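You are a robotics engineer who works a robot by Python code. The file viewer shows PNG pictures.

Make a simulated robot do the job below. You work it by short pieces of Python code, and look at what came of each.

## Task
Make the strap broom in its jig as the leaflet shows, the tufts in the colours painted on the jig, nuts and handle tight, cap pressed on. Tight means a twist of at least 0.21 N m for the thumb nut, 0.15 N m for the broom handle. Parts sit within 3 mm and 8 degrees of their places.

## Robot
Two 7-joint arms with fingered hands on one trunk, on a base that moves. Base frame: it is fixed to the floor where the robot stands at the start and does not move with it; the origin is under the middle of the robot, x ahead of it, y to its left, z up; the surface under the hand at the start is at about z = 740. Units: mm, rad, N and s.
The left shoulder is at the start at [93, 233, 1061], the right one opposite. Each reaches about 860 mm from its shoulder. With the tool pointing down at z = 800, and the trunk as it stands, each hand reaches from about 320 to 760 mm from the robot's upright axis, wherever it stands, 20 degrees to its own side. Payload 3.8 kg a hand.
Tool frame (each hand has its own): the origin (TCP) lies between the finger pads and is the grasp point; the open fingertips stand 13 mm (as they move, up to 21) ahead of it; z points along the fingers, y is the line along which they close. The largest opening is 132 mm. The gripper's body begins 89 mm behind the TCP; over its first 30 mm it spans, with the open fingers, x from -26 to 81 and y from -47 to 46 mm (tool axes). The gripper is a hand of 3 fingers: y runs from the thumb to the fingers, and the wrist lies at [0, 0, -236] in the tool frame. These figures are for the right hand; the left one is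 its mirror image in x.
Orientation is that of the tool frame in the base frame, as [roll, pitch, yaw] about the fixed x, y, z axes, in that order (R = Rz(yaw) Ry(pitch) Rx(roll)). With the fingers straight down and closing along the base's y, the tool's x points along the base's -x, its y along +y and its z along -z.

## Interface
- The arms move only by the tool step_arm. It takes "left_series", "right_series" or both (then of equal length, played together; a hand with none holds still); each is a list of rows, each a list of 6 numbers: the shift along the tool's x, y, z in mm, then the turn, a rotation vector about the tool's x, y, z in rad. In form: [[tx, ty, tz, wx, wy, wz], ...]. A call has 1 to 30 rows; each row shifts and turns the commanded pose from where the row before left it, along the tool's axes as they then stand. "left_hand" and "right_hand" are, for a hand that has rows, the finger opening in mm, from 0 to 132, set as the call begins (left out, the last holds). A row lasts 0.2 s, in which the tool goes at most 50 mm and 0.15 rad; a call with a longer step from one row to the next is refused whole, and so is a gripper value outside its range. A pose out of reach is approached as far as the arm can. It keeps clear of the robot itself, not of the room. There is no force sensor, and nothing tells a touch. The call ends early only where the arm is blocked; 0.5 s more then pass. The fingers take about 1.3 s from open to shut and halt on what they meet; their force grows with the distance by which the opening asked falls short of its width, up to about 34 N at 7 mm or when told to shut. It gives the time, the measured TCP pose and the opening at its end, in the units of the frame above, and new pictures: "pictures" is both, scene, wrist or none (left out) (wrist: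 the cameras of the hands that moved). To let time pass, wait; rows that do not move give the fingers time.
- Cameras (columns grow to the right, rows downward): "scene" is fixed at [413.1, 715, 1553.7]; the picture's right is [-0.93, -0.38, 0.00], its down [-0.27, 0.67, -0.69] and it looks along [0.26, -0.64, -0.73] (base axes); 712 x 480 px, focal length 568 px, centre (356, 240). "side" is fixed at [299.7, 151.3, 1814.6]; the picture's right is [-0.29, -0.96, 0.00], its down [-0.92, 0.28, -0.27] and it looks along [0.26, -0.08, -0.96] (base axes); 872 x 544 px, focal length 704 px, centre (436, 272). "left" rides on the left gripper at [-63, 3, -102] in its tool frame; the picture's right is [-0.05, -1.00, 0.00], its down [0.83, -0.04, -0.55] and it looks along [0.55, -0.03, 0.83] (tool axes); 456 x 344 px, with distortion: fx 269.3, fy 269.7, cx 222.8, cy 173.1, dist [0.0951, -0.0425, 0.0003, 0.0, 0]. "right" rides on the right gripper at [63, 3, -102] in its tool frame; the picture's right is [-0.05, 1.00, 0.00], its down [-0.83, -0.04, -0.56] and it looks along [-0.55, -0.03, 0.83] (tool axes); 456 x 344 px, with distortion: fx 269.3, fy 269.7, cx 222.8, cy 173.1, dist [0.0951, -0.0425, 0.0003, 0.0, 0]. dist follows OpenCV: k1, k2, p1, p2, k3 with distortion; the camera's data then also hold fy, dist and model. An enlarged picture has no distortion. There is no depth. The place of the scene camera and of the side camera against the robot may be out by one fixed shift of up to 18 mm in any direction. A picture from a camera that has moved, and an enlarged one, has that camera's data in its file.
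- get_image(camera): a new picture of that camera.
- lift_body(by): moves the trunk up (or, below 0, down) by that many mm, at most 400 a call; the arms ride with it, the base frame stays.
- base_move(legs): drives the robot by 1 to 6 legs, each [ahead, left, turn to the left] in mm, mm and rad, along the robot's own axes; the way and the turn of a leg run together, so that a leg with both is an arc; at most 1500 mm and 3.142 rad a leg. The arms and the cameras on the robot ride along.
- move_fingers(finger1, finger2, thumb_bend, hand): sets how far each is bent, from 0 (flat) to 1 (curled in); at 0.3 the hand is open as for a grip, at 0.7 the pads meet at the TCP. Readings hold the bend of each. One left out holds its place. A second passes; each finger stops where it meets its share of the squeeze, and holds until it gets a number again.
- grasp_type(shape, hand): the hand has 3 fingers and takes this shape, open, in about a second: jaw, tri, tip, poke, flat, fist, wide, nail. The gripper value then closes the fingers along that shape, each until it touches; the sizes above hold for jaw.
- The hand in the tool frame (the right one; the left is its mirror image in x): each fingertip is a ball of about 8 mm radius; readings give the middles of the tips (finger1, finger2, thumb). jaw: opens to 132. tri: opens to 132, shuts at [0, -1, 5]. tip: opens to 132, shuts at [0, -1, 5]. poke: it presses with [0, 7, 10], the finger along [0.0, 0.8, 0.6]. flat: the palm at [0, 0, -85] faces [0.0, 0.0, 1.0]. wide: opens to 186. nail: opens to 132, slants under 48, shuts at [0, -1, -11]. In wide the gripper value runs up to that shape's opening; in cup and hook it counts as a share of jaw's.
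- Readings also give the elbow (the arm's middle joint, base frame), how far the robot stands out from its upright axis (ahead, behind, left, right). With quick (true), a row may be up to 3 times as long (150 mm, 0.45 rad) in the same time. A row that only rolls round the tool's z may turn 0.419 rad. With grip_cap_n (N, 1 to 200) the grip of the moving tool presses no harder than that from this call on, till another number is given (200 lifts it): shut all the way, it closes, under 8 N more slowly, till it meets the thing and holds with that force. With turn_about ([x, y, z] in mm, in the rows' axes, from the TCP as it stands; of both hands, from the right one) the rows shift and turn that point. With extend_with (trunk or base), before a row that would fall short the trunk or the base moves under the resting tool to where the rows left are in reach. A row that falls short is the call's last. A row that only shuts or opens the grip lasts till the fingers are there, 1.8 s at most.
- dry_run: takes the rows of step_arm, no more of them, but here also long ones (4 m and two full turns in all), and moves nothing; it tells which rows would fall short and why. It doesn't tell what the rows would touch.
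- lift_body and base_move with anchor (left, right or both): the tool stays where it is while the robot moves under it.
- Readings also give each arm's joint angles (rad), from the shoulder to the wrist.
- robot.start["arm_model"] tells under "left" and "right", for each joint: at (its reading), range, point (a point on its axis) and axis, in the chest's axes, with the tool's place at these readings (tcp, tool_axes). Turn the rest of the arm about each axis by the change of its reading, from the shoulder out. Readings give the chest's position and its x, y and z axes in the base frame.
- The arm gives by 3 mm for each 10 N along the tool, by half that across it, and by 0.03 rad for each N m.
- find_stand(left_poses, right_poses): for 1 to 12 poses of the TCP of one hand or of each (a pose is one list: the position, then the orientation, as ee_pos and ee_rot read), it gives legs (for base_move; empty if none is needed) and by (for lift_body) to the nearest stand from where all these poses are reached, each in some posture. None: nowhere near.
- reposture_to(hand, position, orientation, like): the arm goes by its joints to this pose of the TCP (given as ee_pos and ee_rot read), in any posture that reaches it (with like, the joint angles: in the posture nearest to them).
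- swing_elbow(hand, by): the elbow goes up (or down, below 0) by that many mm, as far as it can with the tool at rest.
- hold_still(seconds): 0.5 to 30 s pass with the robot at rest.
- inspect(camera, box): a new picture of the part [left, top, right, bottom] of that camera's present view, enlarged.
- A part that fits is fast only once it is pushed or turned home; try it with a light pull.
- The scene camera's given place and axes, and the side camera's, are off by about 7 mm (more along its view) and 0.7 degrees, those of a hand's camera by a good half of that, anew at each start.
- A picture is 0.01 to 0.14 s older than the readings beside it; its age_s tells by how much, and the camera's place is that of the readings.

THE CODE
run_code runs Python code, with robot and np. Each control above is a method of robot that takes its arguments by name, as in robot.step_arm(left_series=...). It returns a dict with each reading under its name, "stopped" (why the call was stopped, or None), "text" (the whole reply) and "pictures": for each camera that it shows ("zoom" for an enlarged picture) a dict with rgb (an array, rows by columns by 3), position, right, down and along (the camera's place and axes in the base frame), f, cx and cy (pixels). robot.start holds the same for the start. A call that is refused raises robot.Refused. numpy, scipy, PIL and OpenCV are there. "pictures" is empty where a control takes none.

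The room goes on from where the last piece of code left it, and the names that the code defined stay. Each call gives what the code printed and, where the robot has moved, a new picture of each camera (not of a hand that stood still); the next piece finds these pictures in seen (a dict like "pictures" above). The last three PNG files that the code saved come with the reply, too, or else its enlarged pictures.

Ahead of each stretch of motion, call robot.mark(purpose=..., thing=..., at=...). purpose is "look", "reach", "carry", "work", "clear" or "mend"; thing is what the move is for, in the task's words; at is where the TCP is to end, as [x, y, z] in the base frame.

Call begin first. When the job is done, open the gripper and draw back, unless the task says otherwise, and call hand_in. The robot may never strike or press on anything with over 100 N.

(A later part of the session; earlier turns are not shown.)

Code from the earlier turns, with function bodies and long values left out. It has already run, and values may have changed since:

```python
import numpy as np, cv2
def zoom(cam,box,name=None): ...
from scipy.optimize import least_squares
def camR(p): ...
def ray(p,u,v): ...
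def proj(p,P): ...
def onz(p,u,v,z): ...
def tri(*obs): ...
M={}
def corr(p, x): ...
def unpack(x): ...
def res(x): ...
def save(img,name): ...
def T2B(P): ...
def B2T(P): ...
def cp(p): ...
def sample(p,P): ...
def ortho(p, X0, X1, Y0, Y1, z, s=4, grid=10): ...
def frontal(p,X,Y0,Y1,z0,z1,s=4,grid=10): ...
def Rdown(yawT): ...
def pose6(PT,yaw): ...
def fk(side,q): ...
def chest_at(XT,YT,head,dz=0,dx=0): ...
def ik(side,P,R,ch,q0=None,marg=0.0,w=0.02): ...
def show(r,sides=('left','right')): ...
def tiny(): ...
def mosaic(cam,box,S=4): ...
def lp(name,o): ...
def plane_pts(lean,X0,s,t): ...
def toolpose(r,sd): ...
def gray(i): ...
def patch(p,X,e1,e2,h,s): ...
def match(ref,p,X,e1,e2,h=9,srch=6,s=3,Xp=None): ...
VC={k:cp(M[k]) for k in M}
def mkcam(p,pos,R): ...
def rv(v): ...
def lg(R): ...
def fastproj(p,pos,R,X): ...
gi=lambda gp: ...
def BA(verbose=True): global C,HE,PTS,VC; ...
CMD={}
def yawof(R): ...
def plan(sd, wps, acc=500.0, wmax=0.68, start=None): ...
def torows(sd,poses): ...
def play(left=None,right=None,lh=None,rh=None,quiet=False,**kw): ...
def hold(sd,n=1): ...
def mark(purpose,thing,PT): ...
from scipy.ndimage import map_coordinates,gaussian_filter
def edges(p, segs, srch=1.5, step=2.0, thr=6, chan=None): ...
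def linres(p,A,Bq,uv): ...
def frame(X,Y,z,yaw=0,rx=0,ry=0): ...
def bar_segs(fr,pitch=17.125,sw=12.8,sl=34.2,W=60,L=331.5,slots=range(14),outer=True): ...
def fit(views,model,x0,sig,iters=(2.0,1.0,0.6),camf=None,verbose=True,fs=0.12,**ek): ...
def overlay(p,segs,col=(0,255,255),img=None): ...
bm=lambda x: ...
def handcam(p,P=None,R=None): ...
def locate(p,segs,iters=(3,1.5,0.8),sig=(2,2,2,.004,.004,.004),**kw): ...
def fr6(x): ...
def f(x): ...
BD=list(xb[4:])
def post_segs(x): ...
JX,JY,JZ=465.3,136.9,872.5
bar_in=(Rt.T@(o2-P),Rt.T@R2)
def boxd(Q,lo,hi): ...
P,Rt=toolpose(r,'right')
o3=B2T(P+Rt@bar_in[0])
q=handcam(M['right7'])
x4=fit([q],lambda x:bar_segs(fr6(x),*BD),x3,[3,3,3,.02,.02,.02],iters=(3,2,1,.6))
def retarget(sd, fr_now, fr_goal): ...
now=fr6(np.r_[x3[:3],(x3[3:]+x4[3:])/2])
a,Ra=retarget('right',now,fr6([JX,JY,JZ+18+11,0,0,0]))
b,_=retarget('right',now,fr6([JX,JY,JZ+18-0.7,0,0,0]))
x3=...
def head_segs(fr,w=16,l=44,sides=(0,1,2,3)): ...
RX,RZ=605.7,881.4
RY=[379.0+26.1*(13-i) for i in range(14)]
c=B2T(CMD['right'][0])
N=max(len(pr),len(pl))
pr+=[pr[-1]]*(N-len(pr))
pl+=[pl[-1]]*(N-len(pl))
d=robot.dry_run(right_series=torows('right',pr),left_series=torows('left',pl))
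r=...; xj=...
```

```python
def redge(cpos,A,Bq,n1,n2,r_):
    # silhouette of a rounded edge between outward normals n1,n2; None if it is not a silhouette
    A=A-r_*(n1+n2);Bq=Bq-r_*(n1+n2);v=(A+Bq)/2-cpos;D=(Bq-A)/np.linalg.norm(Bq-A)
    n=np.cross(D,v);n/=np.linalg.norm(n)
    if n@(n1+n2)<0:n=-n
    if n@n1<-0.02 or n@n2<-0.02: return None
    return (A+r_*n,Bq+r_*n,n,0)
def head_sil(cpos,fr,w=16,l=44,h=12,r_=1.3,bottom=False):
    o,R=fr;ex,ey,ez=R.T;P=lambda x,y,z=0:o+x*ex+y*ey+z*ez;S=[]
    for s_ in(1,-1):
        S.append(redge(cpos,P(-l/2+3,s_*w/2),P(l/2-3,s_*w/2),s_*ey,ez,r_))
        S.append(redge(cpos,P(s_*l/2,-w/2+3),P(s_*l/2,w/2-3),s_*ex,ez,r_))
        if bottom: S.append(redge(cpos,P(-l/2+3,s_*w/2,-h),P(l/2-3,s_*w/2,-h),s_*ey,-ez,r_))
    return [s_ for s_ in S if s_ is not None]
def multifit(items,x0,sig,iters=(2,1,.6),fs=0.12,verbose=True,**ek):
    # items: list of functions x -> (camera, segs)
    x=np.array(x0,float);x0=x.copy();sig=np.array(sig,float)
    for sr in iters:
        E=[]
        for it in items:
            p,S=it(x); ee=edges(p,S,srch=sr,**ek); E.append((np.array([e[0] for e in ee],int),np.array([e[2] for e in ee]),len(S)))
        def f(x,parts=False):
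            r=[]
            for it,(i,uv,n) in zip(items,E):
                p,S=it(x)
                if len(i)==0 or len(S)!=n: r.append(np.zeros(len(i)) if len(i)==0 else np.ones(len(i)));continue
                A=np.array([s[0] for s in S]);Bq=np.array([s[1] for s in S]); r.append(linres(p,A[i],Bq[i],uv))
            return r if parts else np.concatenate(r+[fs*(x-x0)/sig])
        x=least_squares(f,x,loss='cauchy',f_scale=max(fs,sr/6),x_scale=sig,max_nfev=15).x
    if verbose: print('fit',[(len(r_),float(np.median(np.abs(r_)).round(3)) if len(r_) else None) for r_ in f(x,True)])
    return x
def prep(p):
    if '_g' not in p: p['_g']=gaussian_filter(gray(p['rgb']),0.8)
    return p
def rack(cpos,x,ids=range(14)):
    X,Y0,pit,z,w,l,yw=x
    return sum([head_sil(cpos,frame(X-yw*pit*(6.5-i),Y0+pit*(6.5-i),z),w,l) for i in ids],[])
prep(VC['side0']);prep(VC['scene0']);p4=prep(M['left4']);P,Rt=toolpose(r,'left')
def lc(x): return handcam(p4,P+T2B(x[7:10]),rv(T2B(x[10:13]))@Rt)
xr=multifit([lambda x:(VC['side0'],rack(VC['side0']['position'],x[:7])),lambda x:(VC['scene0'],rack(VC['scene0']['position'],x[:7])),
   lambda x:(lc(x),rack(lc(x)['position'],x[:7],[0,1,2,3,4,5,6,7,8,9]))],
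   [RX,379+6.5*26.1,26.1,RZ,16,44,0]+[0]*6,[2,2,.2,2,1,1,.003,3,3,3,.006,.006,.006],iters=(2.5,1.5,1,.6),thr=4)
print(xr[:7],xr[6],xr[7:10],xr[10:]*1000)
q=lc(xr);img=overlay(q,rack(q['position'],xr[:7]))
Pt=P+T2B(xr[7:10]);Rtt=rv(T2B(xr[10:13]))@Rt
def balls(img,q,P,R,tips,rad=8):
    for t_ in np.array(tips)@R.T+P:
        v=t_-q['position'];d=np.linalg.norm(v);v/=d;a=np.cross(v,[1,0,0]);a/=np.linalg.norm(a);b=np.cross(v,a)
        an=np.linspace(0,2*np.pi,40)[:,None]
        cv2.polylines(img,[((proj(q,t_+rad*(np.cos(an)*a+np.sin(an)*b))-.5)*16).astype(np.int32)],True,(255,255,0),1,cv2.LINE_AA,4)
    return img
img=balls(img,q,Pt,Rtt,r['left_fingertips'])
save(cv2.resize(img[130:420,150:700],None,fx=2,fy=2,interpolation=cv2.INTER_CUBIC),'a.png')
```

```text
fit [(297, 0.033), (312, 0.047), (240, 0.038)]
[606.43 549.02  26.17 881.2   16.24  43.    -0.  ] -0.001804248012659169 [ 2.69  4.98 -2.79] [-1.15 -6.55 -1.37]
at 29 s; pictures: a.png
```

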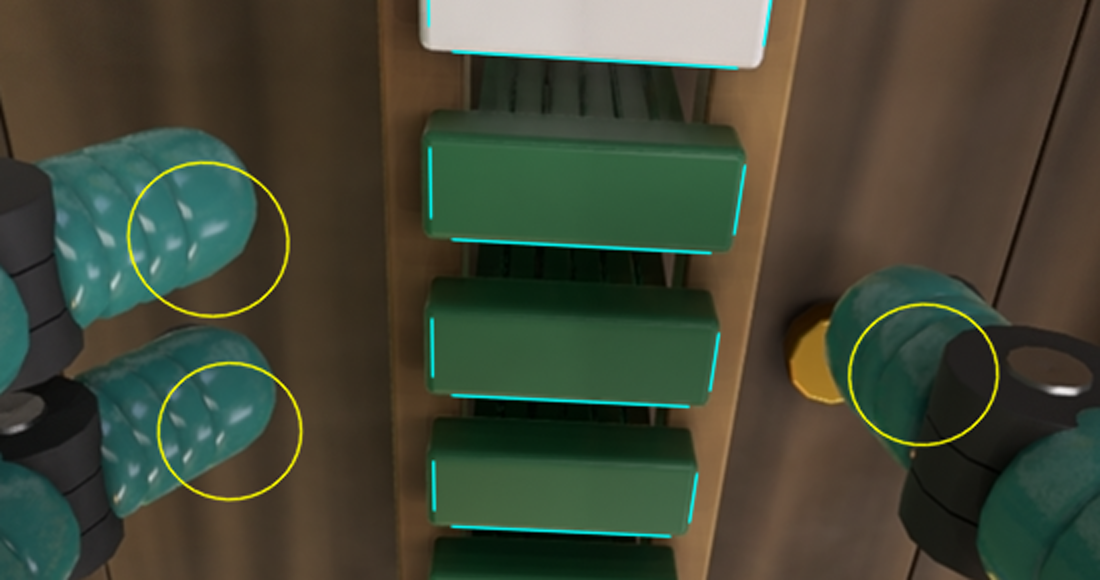

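```python
def ballfit(p,guess,ang,rad0):
    im=p['rgb'].astype(np.float32); t=gaussian_filter((im[...,1]+im[...,2])/2-im[...,0],0.7)
    c=np.array(guess,float);rd=rad0
    for it in range(4):
        E=[]
        for a in np.radians(np.linspace(*ang,40)):
            d=np.array([np.cos(a),np.sin(a)]);rs=np.arange(rd-8/(it+1),rd+8/(it+1),.1)
            pr=map_coordinates(t,(c+rs[:,None]*d-.5).T[::-1],order=1);g=-np.gradient(gaussian_filter(pr,6));i=np.argmax(g)
            if g[i]>0.3:E.append(c+rs[i]*d)
        E=np.array(E);so=least_squares(lambda x:np.linalg.norm(E-x[:2],axis=1)-x[2],[*c,rd],loss='cauchy',f_scale=.5);c,rd=so.x[:2],so.x[2]
    return c,rd,np.abs(so.fun).mean()
BL=[ballfit(M['left4'],g,a,33) for g,a in(((243,228),(-100,70)),((256,325),(-95,70)),((600,298),(160,290)))]
BR=[ballfit(M['right5'],g,a,33) for g,a in(((673,236),(110,280)),((655,327),(110,265)),((212,300),(-110,20)))]
print(BL,BR)
for p,Bs in((M['left4'],BL),(M['right5'],BR)):
    q=handcam(p);P,Rt=toolpose(p['r'],p['cam']);tips=np.array(p['r'][p['cam']+'_fingertips'])
    for (c,rd,e),t_ in zip(Bs,tips):
        o,d=ray(q,*c);o=Rt.T@(o-P);d=Rt.T@d;X=o+d*(4.8-o[2])/d[2];print(p['cam'],X,t_,'r',(rd*((X-o)@(Rt.T@q['along']))/q['f']).round(2))
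img=M['left4']['rgb'].copy()
for c,rd,e in BL: cv2.circle(img,tuple(((c-.5)*16).astype(int)),int(rd*16),(255,255,0),1,cv2.LINE_AA,4)
save(cv2.resize(img[170:400,170:680],None,fx=2,fy=2,interpolation=cv2.INTER_CUBIC),'a.png')
```

```text
[(array([239.02, 232.65]), np.float64(38.60925439281974), np.float64(0.18794730499257675)), (array([254.28, 326.44]), np.float64(32.98782545730578), np.float64(0.17546831865436588)), (array([603.41, 303.46]), np.float64(40.27181209952618), np.float64(0.2519084994560744))] [(array([675.21, 238.48]), np.float64(36.903725759884374), np.float64(0.24382842943685806)), (array([654.75, 326.79]), np.float64(31.78045931568366), np.float64(0.27840090051560373)), (array([208.7 , 303.93]), np.float64(37.47352709871178), np.float64(0.18494744605396515))]
left [-15.7   41.61   4.8 ] [-11.9  38.8   4.8] r 7.99
left [ 7.32 41.41  4.8 ] [12.1 39.2  4.1] r 7.61
left [ -3.08 -37.64   4.8 ] [  0.3 -40.1   4.5] r 9.05
right [11.7  52.92  4.8 ] [11.3 53.   5.4] r 7.98
right [-10.93  52.49   4.8 ] [-11.6  52.4   5.1] r 7.61
right [  0.7  -52.73   4.8 ] [  0.  -54.2   4.7] r 8.78
at 29 s; pictures: a.png
```

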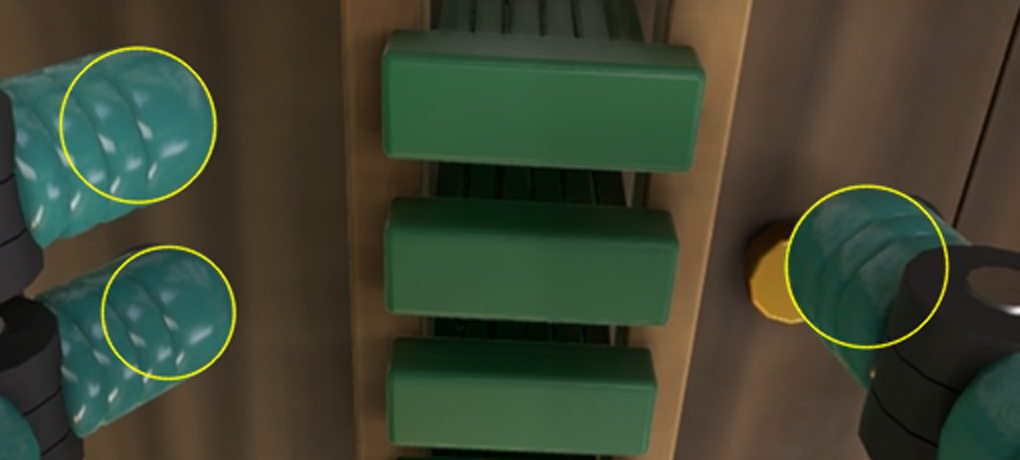

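```python
qL=lc(xr)
HE['left']=(HE['left'][0]+[4.0,-2.2,0],HE['left'][1])
def toolfromcam(q):
    R=camR(q)@HE[q['cam']][1].T; return q['position']-R@HE[q['cam']][0],R
Pt,Rtt=toolfromcam(qL);print(B2T(Pt))
a=zoom('side',[200,110,345,200]);a['cam']='side';b=zoom('scene',[205,180,324,260]);b['cam']='scene'
tp=[[-11.6,39.2,4.8],[11.6,39.2,4.8],[0.5,-39.8,4.8]]
save(balls(a['rgb'].copy(),cp(a),Pt,Rtt,tp)[100:450,200:600],'a.png');save(balls(b['rgb'].copy(),cp(b),Pt,Rtt,tp),'b.png')
```

```text
[516.86 106.87 846.05]
at 29 s; pictures: a.png, b.png
```

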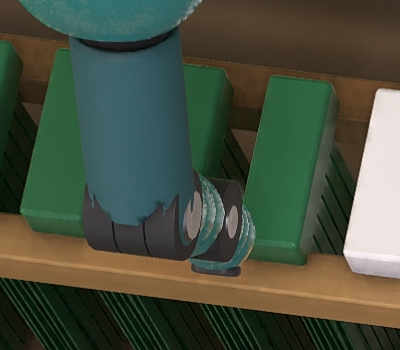

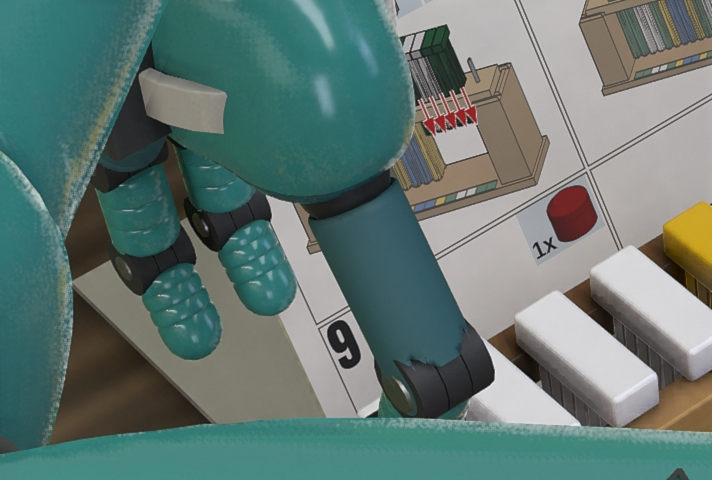

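```python
XR=xr[:7].copy()
def locate2(p,segf,P0=None,R0_=None,sig=(4,4,4,.008,.008,.008),iters=(3,1.5,1,.6),**kw):
    prep(p)
    if P0 is None: P0,R0_=toolpose(p['r'],p['cam'])
    def it(x):
        q=handcam(p,P0+T2B(x[:3]),rv(T2B(x[3:6]))@R0_); return q,segf(q['position'])
    x=multifit([it],np.zeros(6),sig,iters=iters,**kw)
    return it(x)[0],P0+T2B(x[:3]),rv(T2B(x[3:6]))@R0_
P,Rt=toolpose(r,'left')
qL,Pt,Rtt=locate2(M['left4'],lambda c:rack(c,XR,range(10)),P+T2B([5,1,-2.8]),Rt,thr=4);print(B2T(Pt),B2T(lg(Rtt@Rdown(0).T))*1000)
cb=cp(b)
for g,an,bl in(((268,287),(-10,150),BL[0]),((190,329),(-10,150),BL[1])):
    c,rd,e=ballfit(b,g,an,30); X,res_=tri((cb,*c),(qL,*bl[0])); print(c,rd,e,B2T(X),res_,'tool',Rtt.T@(X-Pt),'r',rd*((X-cb['position'])@cb['along'])/cb['f'])
tiny()
```

```text
fit [(241, 0.038)]
[610.49 536.9  921.64] [-7.14 -4.03  0.9 ]
[267.16 286.31] 29.165606879012337 0.1298650459904426 [649.45 524.88 917.02] [0.54 0.54] tool [-12.03  38.93   4.86] r 7.545669663896981
[192.06 329.44] 30.00864948335012 0.09204815262728161 [649.38 547.94 916.99] [0.33 0.33] tool [11.03 38.88  4.73] r 7.669307151795825
at 29 s; pictures: a.png
```

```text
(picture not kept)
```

```python
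def headpos(i): return np.array([XR[0]-XR[6]*XR[2]*(6.5-i),XR[1]+XR[2]*(6.5-i),XR[3]])
EL_=B2T(Pt-CMD['left'][0]);print(EL_)
g=headpos(7)+[0,0.2,1.7]-EL_
mark('reach','green tuft',g)
r=play(left=plan('left',[(g+[0,0,18],0,90,8),(g,0,60)]))
r=play(left=hold('left'),lh=0,grip_cap_n=10); print(r['left_fingertips'])
M['left5']=mosaic('left',[80,20,376,330],3)
q,Pt,Rtt=locate2(M['left5'],lambda c:rack(c,XR,[0,1,2,3,4,5,6,8]),CMD['left'][0]+T2B(EL_),Rtt,thr=4,iters=(2,1,.6));print(B2T(Pt),B2T(lg(Rtt@Rdown(0).T))*1000)
save(overlay(q,rack(q['position'],XR))[:620],'a.png')
a=zoom('side',[215,115,335,190]);save(a['rgb'][100:,200:650],'b.png')
```

```text
[ 4.79  1.3  -3.36]
t 29.9 left rows 4 T [602.17 534.31 885.3 ] err [ 0.56 -0.52 -0.95] rot [-6.   2.6  2.3] open 61.4 q [ 1.38  1.3  -1.15  1.79 -1.59  1.44 -2.28]
t 31.5 left rows 1 T [602.63 534.52 885.6 ] err [ 1.01 -0.31 -0.65] rot [-6.   0.6  2.3] open 39.5 q [ 1.38  1.3  -1.15  1.79 -1.59  1.44 -2.28]
[[-11.9, 29.0, 5.0], [12.0, 29.0, 5.0], [-0.1, -27.7, 4.7]]
fit [(162, 0.018)]
[606.75 536.62 882.48] [-7.73 -3.89  2.55]
at 32 s; pictures: scene, left, side, a.png, b.png
```

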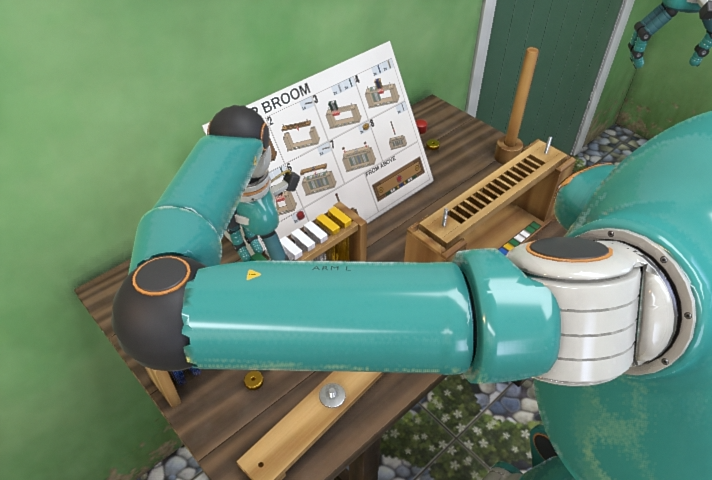

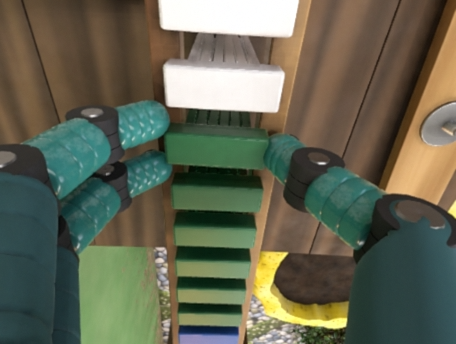

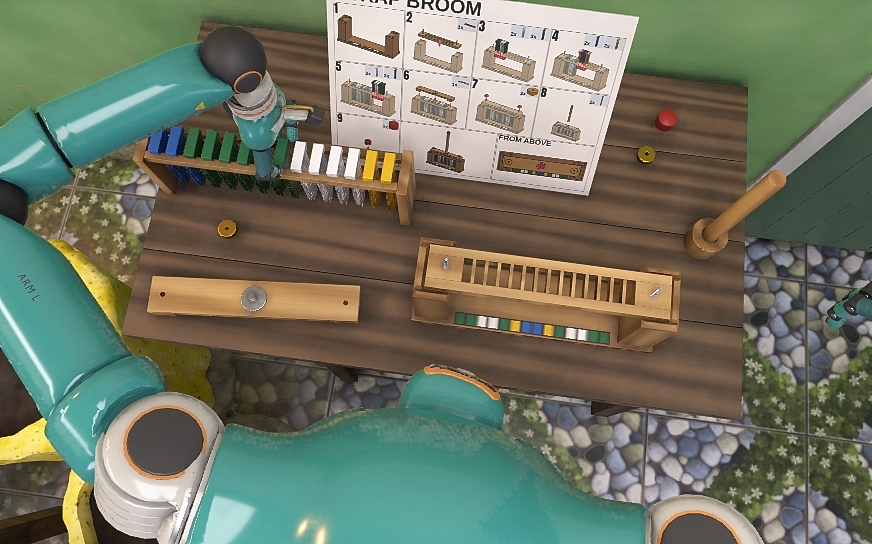

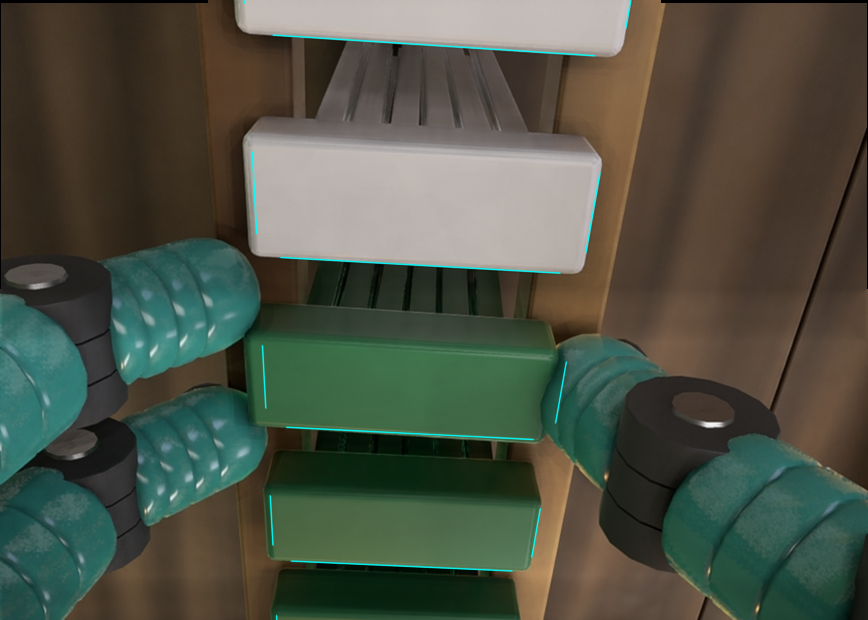

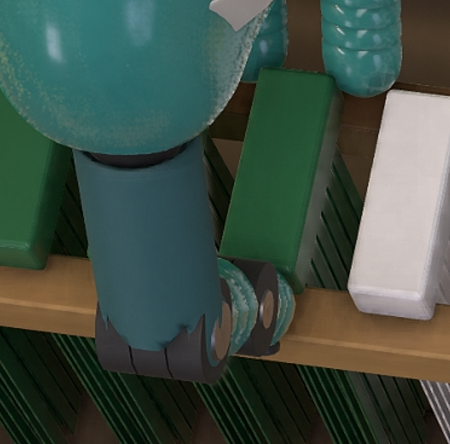

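```python
XJ=xj.copy(); JF=frame(*XJ)
def slotpos(k): return B2T(JF[0]+JF[1][:,1]*(6.5-k)*BD[0])
print([slotpos(k) for k in(0,13)])
c=B2T(CMD['left'][0]); h=slotpos(0)+[0,0,158]-EL_
mark('carry','green tuft',slotpos(0)+[0,0,14])
pp=plan('left',[(c+[0,0,20],0,70),([c[0],c[1],1078],0,190,48),([h[0],h[1],1084],0,230,28),(h,0,120)])
d=robot.dry_run(left_series=torows('left',pp)); print(d['text'])
if 'short' not in d['text']:
    r=play(left=pp); print(r['left_fingertips'])
    M['left6']=mosaic('left',[120,0,330,230],4); save(M['left6']['rgb'],'a.png')
    a=zoom('side',[420,190,540,300]);a['cam']='side';save(a['rgb'],'b.png')
```

```text
[array([465.31, 247.99, 890.94]), array([464.63,  25.78, 890.94])]
every row is in reach
left fingertips at the last pose, as now bent (base frame): [[544.0, 4.0, 1047.0], [555.0, 26.0, 1047.0], [498.0, 39.0, 1048.0]]
t 35.0 left rows 15 T [ 459.58  245.37 1051.1 ] err [-0.93 -1.32 -1.2 ] rot [-4.   0.6  2.3] open 38.4 q [ 1.99  0.73 -1.15  1.97 -1.27  1.66 -1.39]
[[-12.1, 27.7, 5.1], [12.1, 26.6, 5.2], [-0.3, -26.7, 4.2]]
at 35 s; pictures: scene, left, side, a.png, b.png
```

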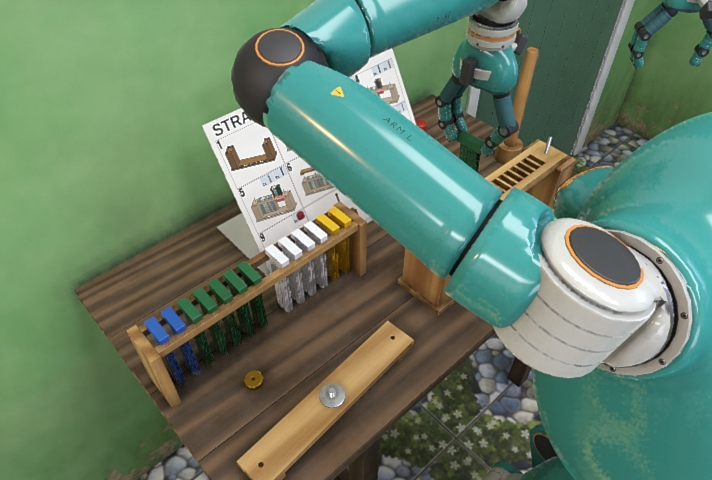

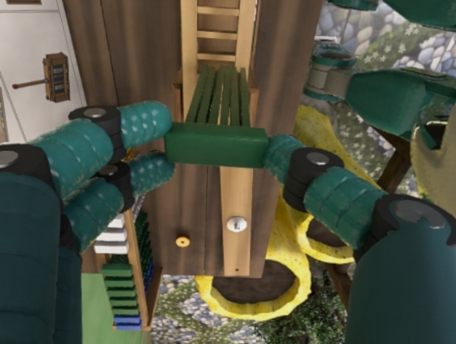

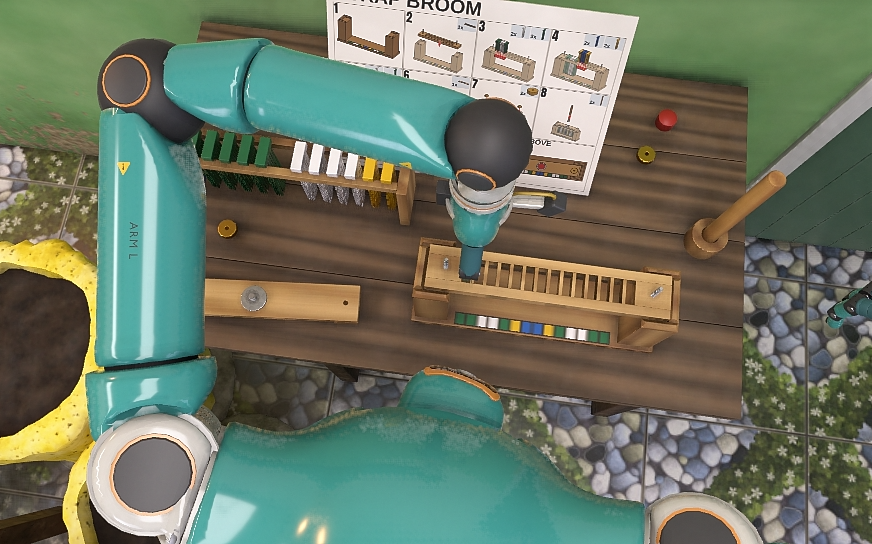

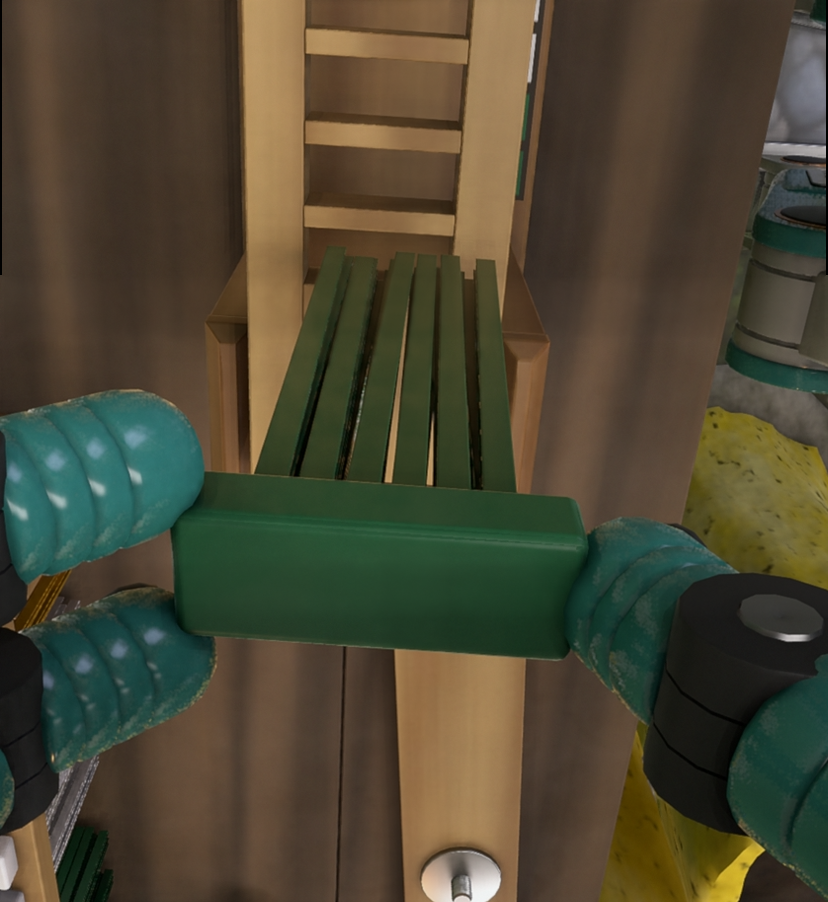

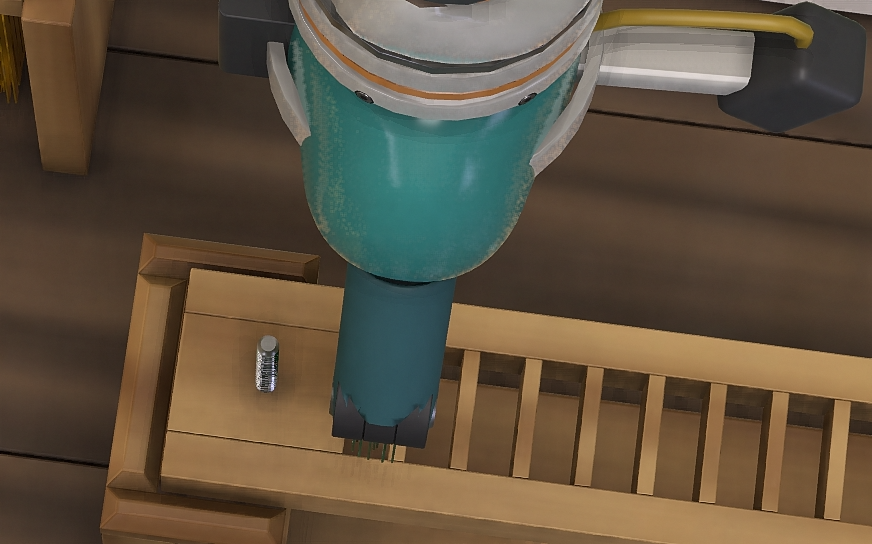

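```python
def jigsegs(k,n=5):
    o,R=JF;ex,ey,ez=R.T;S=bar_segs(JF,*BD,slots=range(k+2,min(14,k+2+n)),outer=False)
    y0=(6.5-k-1.5)*BD[0];y1=max(y0-90,-163)
    for s_ in(1,-1): S.append((o+s_*30.07*ex+y0*ey,o+s_*30.07*ex+y1*ey,ex,-s_))
    if k>=9: S.append((o-25*ex-165.85*ey,o+25*ex-165.85*ey,ey,0))
    return S
p=M['left6']
q,Pt,Rtt=locate2(p,lambda c:jigsegs(0)+rack(c,XR,[0,1,2,3,4,5,6]),CMD['left'][0]+T2B(EL_),Rdown(0),iters=(4,2.5,1.5,.8),thr=4)
print(B2T(Pt),B2T(Pt-CMD['left'][0]),B2T(lg(Rtt@Rdown(0).T))*1000)
hx=multifit([lambda x:(q,head_sil(q['position'],fr6(x),16.2,44.2,bottom=True))],[*B2T(Pt+Rtt@[-.7,0,1.3]),0,0,0],[3,3,2,.05,.01,.05],iters=(2.5,1.5,.8),thr=3)
print(hx[:3],hx[3:]*1000,'tip',B2T(fr6(hx)[0]-fr6(hx)[1][:,2]*134))
zt=hx[2]-134
for uv in((326,247),(346,248),(396,253),(440,255),(477,259),(495,260)): print(B2T(onz(q,*uv,zt)))
ca=cp(a)
for uv in((351,450),(397,450),(357,460),(393,462)): print('side',B2T(onz(ca,*uv,zt)))
img=overlay(q,jigsegs(0)+head_sil(q['position'],fr6(hx),16.2,44.2,bottom=True))
save(img[:700],'a.png'); save(cv2.resize(a['rgb'][400:500,300:460],None,fx=4,fy=4,interpolation=cv2.INTER_CUBIC),'b.png')
```

```text
fit [(72, 0.119)]
[ 462.24  210.99 1041.06] [  1.72 -35.7  -11.25] [246.26  -0.17   3.5 ]
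fit [(22, 0.026)]
[ 461.25  213.5  1047.08] [-21.27  -0.3    2.65] tip [460.9  213.46 913.08]
[477.45 235.75 913.08]
[473.39 235.7  913.08]
[463.19 236.12 913.08]
[454.21 235.97 913.08]
[446.59 236.34 913.08]
[442.9  236.32 913.08]
side [443.85 252.23 913.08]
side [445.52 240.04 913.08]
side [441.33 250.3  913.08]
side [442.08 240.7  913.08]
at 35 s; pictures: a.png, b.png
```

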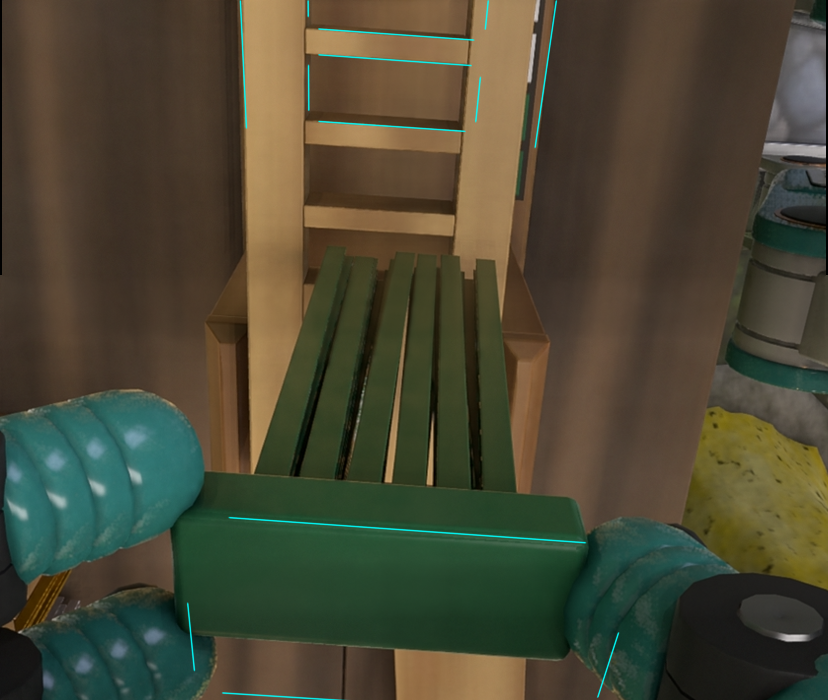

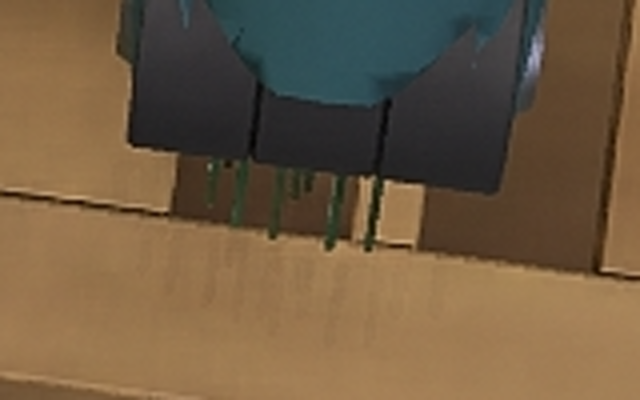

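```python
def multifit(items,x0,sig,iters=(2,1,.6),fs=0.12,verbose=True,xs=None,**ek):
    x0=np.array(x0,float);x=x0.copy() if xs is None else np.array(xs,float);sig=np.array(sig,float)
    for sr in iters:
        E=[]
        for it in items:
            p,S=it(x); ee=edges(p,S,srch=sr,**ek); E.append((np.array([e[0] for e in ee],int),np.array([e[2] for e in ee]),len(S)))
        c=max(fs,sr/6)
        def f(x,parts=False):
            r=[]
            for it,(i,uv,n) in zip(items,E):
                p,S=it(x)
                if len(i)==0 or len(S)!=n: r.append(np.ones(len(i)));continue
                A=np.array([s[0] for s in S]);Bq=np.array([s[1] for s in S]); r.append(linres(p,A[i],Bq[i],uv))
            if parts: return r
            e=np.concatenate(r)/c
            return np.r_[np.sign(e)*np.sqrt(np.log1p(e*e))*0.6,(x-x0)/sig]
        x=least_squares(f,x,x_scale=sig,max_nfev=20).x
    if verbose: print('fit',[(len(r_),float(np.median(np.abs(r_)).round(3)) if len(r_) else None) for r_ in f(x,True)])
    return x
def coarse(p,S,rng=6,st=0.5):
    # shift of the model (table X,Y) with the best edge contrast
    g=prep(p)['_g'];X=[];N=[];pol=[]
    for A,Bq,n,pl in S:
        m=max(2,int(np.linalg.norm(Bq-A)/3))
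        for u in(np.arange(m)+.5)/m: X.append(A+(Bq-A)*u);N.append(n);pol.append(pl)
    X=np.array(X);N=np.array(N);pol=np.array(pol);best=(-1e9,None)
    def val(Q):
        uv=proj(p,Q)-.5; ok=(uv.min(1)>8)&(uv[:,0]<g.shape[1]-8)&(uv[:,1]<g.shape[0]-8)
        return map_coordinates(g,uv.T[::-1],order=1,mode='nearest'),ok
    for dx in np.arange(-rng,rng+.01,st):
        for dy in np.arange(-rng,rng+.01,st):
            d=T2B([dx,dy,0]);a,o1=val(X+d+.6*N);b,o2=val(X+d-.6*N)
            e=np.where(pol==0,np.abs(a-b),(a-b)*pol);sc=np.clip(e,-30,30)[o1&o2].sum()
            if sc>best[0]:best=(sc,np.array([dx,dy,0.]))
    return best[1]
def locate2(p,segf,P0,R0_,sig=(3,3,2,.004,.004,.004),iters=(1.5,1,.6),rng=6,**kw):
    prep(p);q=handcam(p,P0,R0_);d=coarse(q,segf(q['position']),rng)
    def it(x):
        q=handcam(p,P0+T2B(x[:3]),rv(T2B(x[3:6]))@R0_); return q,segf(q['position'])
    x=multifit([it],np.zeros(6),sig,iters=iters,xs=np.r_[-d,0,0,0],**kw)
    return it(x)[0],P0+T2B(x[:3]),rv(T2B(x[3:6]))@R0_
RE=np.array([-7,-4,2])*1e-3
def jigsegs(k,n=5):
    o,R=JF;ex,ey,ez=R.T;S=bar_segs(JF,*BD,slots=range(k+2,min(14,k+2+n)),outer=False)
    if k<13:
        y=(6.5-k-1)*BD[0]-BD[1]/2; S.append((o-15*ex+y*ey,o+15*ex+y*ey,ey,-1))
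    y0=(6.5-k-1)*BD[0];y1=max(y0-90,-163)
    for s_ in(1,-1): S.append((o+s_*30.07*ex+y0*ey,o+s_*30.07*ex+y1*ey,ex,-s_))
    if k>=9: S.append((o-25*ex-165.85*ey,o+25*ex-165.85*ey,ey,0))
    return S
q,Pt,Rtt=locate2(p,lambda c:jigsegs(0),CMD['left'][0]+T2B(EL_),rv(T2B(RE))@CMD['left'][1],thr=4)
print(B2T(Pt),B2T(Pt-CMD['left'][0]),B2T(lg(Rtt@Rdown(0).T))*1000)
hx=multifit([lambda x:(q,head_sil(q['position'],fr6(x),16.2,44.2,bottom=True))],[*B2T(Pt+Rtt@[-.7,0,1.3]),0,0,0],[3,3,2,.05,.01,.05],iters=(2.5,1.5,.8),thr=3)
print(hx[:3],hx[3:]*1000,'tip',B2T(fr6(hx)[0]-fr6(hx)[1][:,2]*134))
zt=hx[2]-134
for uv in((326,247),(346,248),(396,253),(440,255),(477,259),(495,260)): print(B2T(onz(q,*uv,zt)))
for uv in((353,451.5),(359,456),(368,459.5),(382.5,462.5),(392,463)): print('side',B2T(onz(ca,*uv,zt)))
img=overlay(q,jigsegs(0)+head_sil(q['position'],fr6(hx),16.2,44.2,bottom=True))
save(img[:700],'a.png')
```

```text
fit [(100, 0.075)]
[ 460.    247.58 1050.72] [-0.52  0.89 -1.58] [-6.96 -2.39  3.14]
fit [(47, 0.115)]
[ 462.53  248.69 1046.16] [-16.73   2.26  18.19] tip [460.1  249.03 912.18]
[476.05 241.28 912.16]
[471.84 241.23 912.16]
[461.27 241.62 912.16]
[451.96 241.48 912.16]
[444.08 241.83 912.16]
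[440.25 241.81 912.16]
side [443.75 251.64 912.16]
side [442.74 249.9  912.16]
side [442.1  247.39 912.16]
side [441.81 243.45 912.16]
side [442.01 240.92 912.16]
at 35 s; pictures: a.png
```

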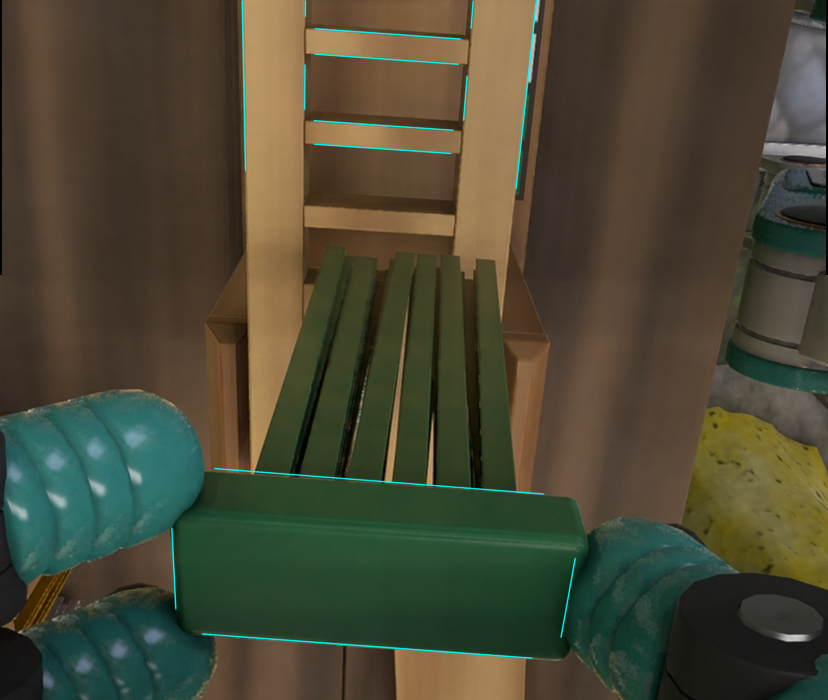

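```python
zh=B2T(Pt)[2]-1.4
cs=np.array([B2T(onz(q,*uv,zh-.4)) for uv in((177,516),(587,540),(178,634),(566,659))]);print(cs,cs.mean(0))
H=np.r_[cs.mean(0)[:2],zh]; tip=np.array([458.2,246.2,zh-134])
def tuftframe(H,tip,yaw):
    z=T2B(H-tip);z/=np.linalg.norm(z);x=T2B([np.cos(yaw),np.sin(yaw),0]);x-=z*(x@z);x/=np.linalg.norm(x)
    return T2B(H),np.stack([x,np.cross(z,x),z],1)
now=tuftframe(H,tip,-0.0167)
def goalframe(k,dz,dx=0,dy=0): return T2B(slotpos(k)+[dx,dy,12+dz]),JF[1]
a1,Ra=retarget('left',now,goalframe(0,122+8)); a2,_=retarget('left',now,goalframe(0,122-3))
print(B2T(CMD['left'][0]),a1,B2T(lg(Ra@Rdown(0).T))*1000)
r=play(left=plan('left',[(a1,Ra,40,3),(a2,Ra,25)])); print(r['left_fingertips'])
M['left7']=mosaic('left',[150,0,300,180],5); p=M['left7']
q,Pt,Rtt=locate2(p,lambda c:jigsegs(0),CMD['left'][0]+T2B([-.5,.9,-1.6]),rv(T2B(RE))@CMD['left'][1],thr=4)
print(B2T(Pt),B2T(Pt-CMD['left'][0]),B2T(lg(Rtt@CMD['left'][1].T))*1000)
save(overlay(q,bar_segs(JF,*BD,slots=[0,1],outer=False)),'a.png')
a=zoom('side',[420,220,540,300]);a['cam']='side';save(a['rgb'][150:450,200:600],'b.png')
```

```text
[[ 482.99  239.78 1048.92]
 [ 440.13  240.04 1048.92]
 [ 483.72  254.14 1048.92]
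 [ 440.26  254.9  1048.92]] [ 461.78  247.22 1048.92]
[ 460.52  246.69 1052.3 ] [ 463.98  247.43 1035.89] [  7.77 -26.63  13.75]
t 36.4 left rows 5 T [ 465.46  247.69 1023.8 ] err [ 1.48  0.26 -1.09] rot [-7.6 -2.  -1.5] open 38.4 q [ 1.96  0.73 -1.21  2.   -1.34  1.61 -1.37]
[[-12.1, 27.7, 5.1], [12.1, 26.6, 5.2], [-0.3, -26.7, 4.2]]
fit [(99, 0.076)]
[ 465.67  249.34 1023.12] [ 1.69  1.91 -1.77] [-6.41 -4.47  0.16]
at 36 s; pictures: scene, left, side, a.png, b.png
```

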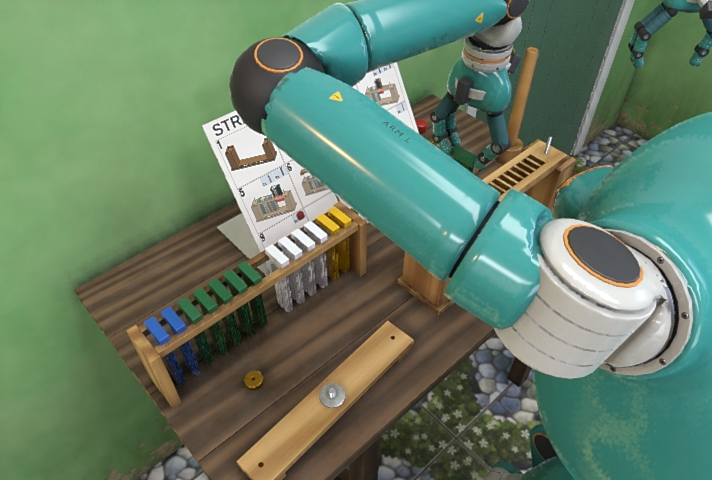

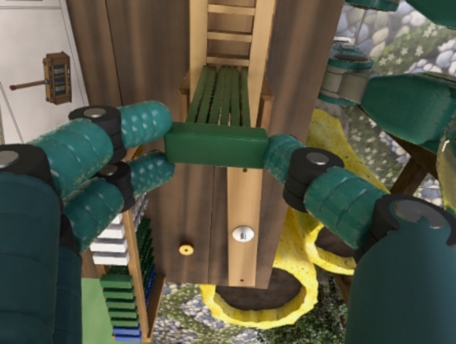

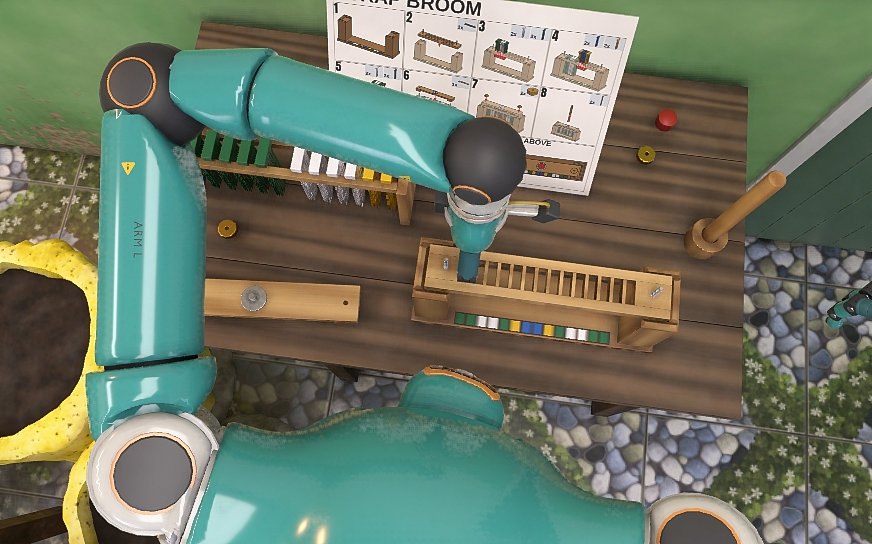

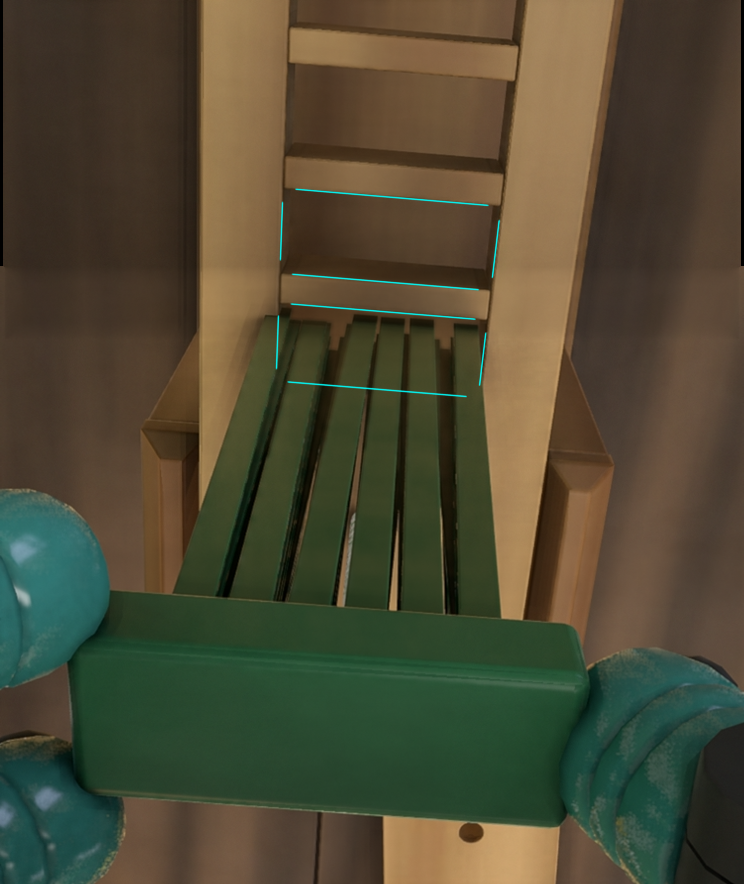

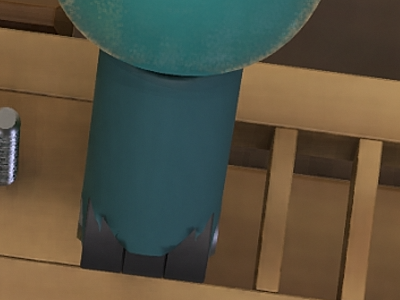

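```python
zt=B2T(Pt)[2]-1.4-132
for uv in((265,316),(354,315),(410,319),(481,325)): print(B2T(onz(q,*uv,zt))-slotpos(0))
c=B2T(CMD['left'][0])
r=play(left=plan('left',[(c+[-1.7,-1.0,0],Ra,20,0),(c+[-1.7,-1.0,-20],Ra,35)])); print(r['left_fingertips'])
M['left8']=mosaic('left',[150,0,300,180],5); p=M['left8']
q,Pt,Rtt=locate2(p,lambda c:jigsegs(0),CMD['left'][0]+T2B([1,1.5,-1.6]),rv(T2B(RE))@CMD['left'][1],thr=4)
print(B2T(Pt),B2T(Pt-CMD['left'][0]),B2T(lg(Rtt@CMD['left'][1].T))*1000)
save(overlay(q,bar_segs(JF,*BD,slots=[0,1],outer=False))[150:],'a.png')
```

```text
[19.44 -3.84 -1.23]
[ 4.76 -5.1  -1.23]
[-4.52 -5.17 -1.23]
[-16.3   -5.11  -1.23]
t 37.4 left rows 4 T [ 464.62  248.07 1005.  ] err [2.34 1.64 0.11] rot [-7.6 -2.  -0.5] open 38.4 q [ 1.93  0.72 -1.23  2.02 -1.39  1.59 -1.36]
[[-12.1, 27.7, 5.1], [12.1, 26.6, 5.2], [-0.3, -26.7, 4.2]]
fit [(100, 0.092)]
[ 464.83  248.91 1003.13] [ 2.55  2.48 -1.76] [-6.57 -4.26  0.47]
at 37 s; pictures: scene, left, side, a.png
```

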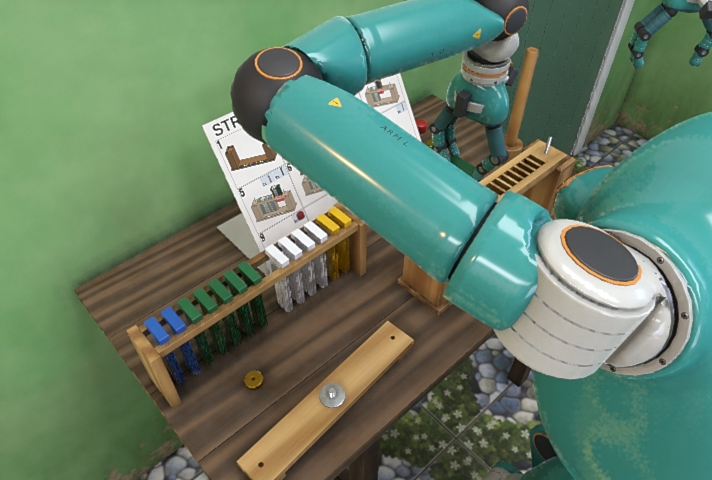

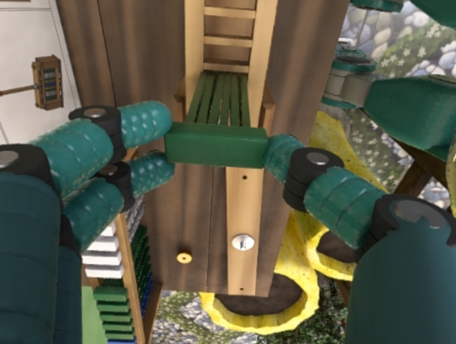

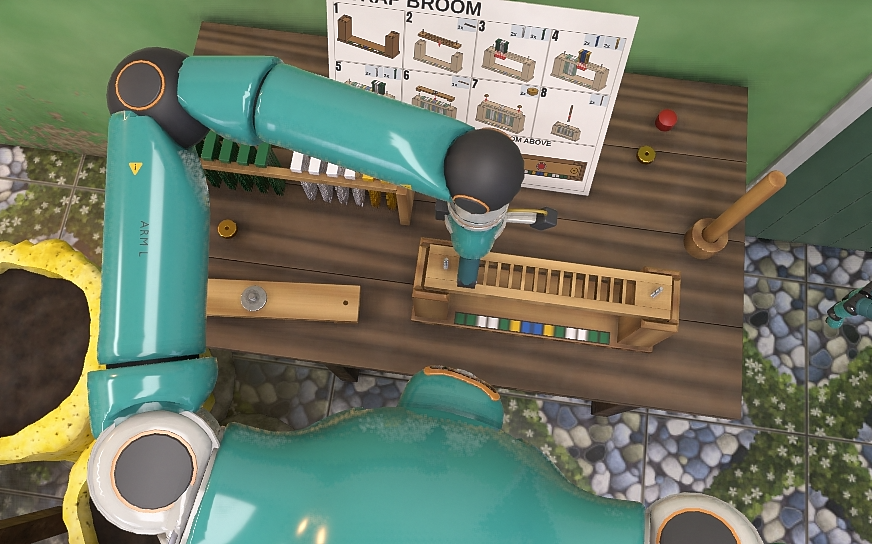

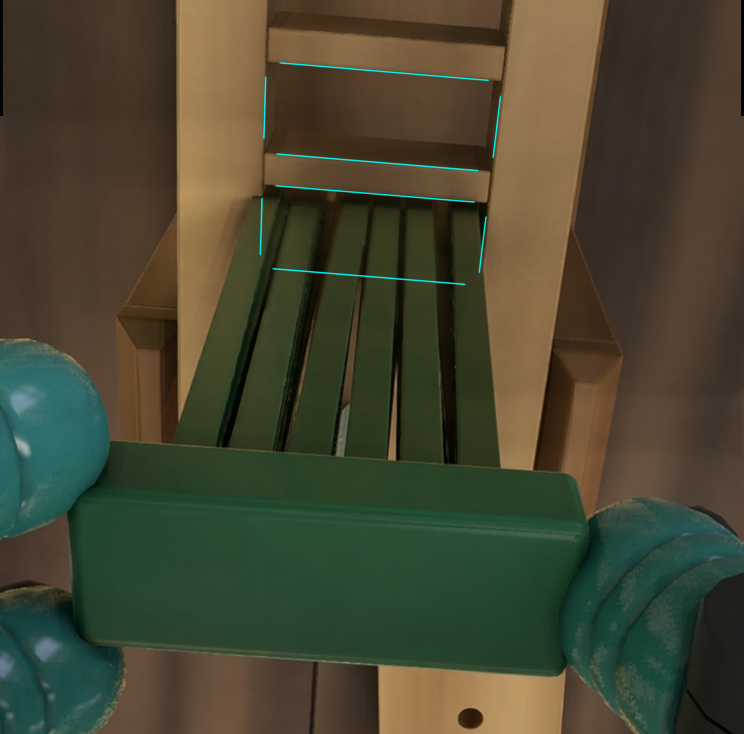

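```python
c=B2T(CMD['left'][0]); e=B2T(Pt-CMD['left'][0])
b=np.r_[c[:2]+[-1.4,-0.6],904.3-e[2]]
r=play(left=plan('left',[(b+[0,0,14],Ra,110,4),(b,Ra,40)])); print(r['left_fingertips'])
M['left9']=mosaic('left',[110,0,340,200],3); p=M['left9']
q,Pt,Rtt=locate2(p,lambda c:jigsegs(0),CMD['left'][0]+T2B(e),rv(T2B(RE))@CMD['left'][1],thr=4)
print(B2T(Pt),B2T(Pt-CMD['left'][0]),B2T(lg(Rtt@CMD['left'][1].T))*1000)
save(overlay(q,head_sil(q['position'],goalframe(0,0),16.2,44.2,bottom=True))[150:],'a.png')
```

```text
t 39.1 left rows 7 T [461.89 246.34 905.7 ] err [ 1.01  0.52 -0.36] rot [-6.5 -4.   0.5] open 38.4 q [ 1.77  0.66 -1.37  2.05 -1.62  1.48 -1.32]
[[-12.0, 26.9, 5.0], [12.1, 26.6, 5.2], [-0.3, -26.7, 4.2]]
fit [(108, 0.053)]
[463.13 247.65 904.84] [ 2.25  1.82 -1.21] [-6.8  -3.5   0.18]
at 39 s; pictures: scene, left, side, a.png
```

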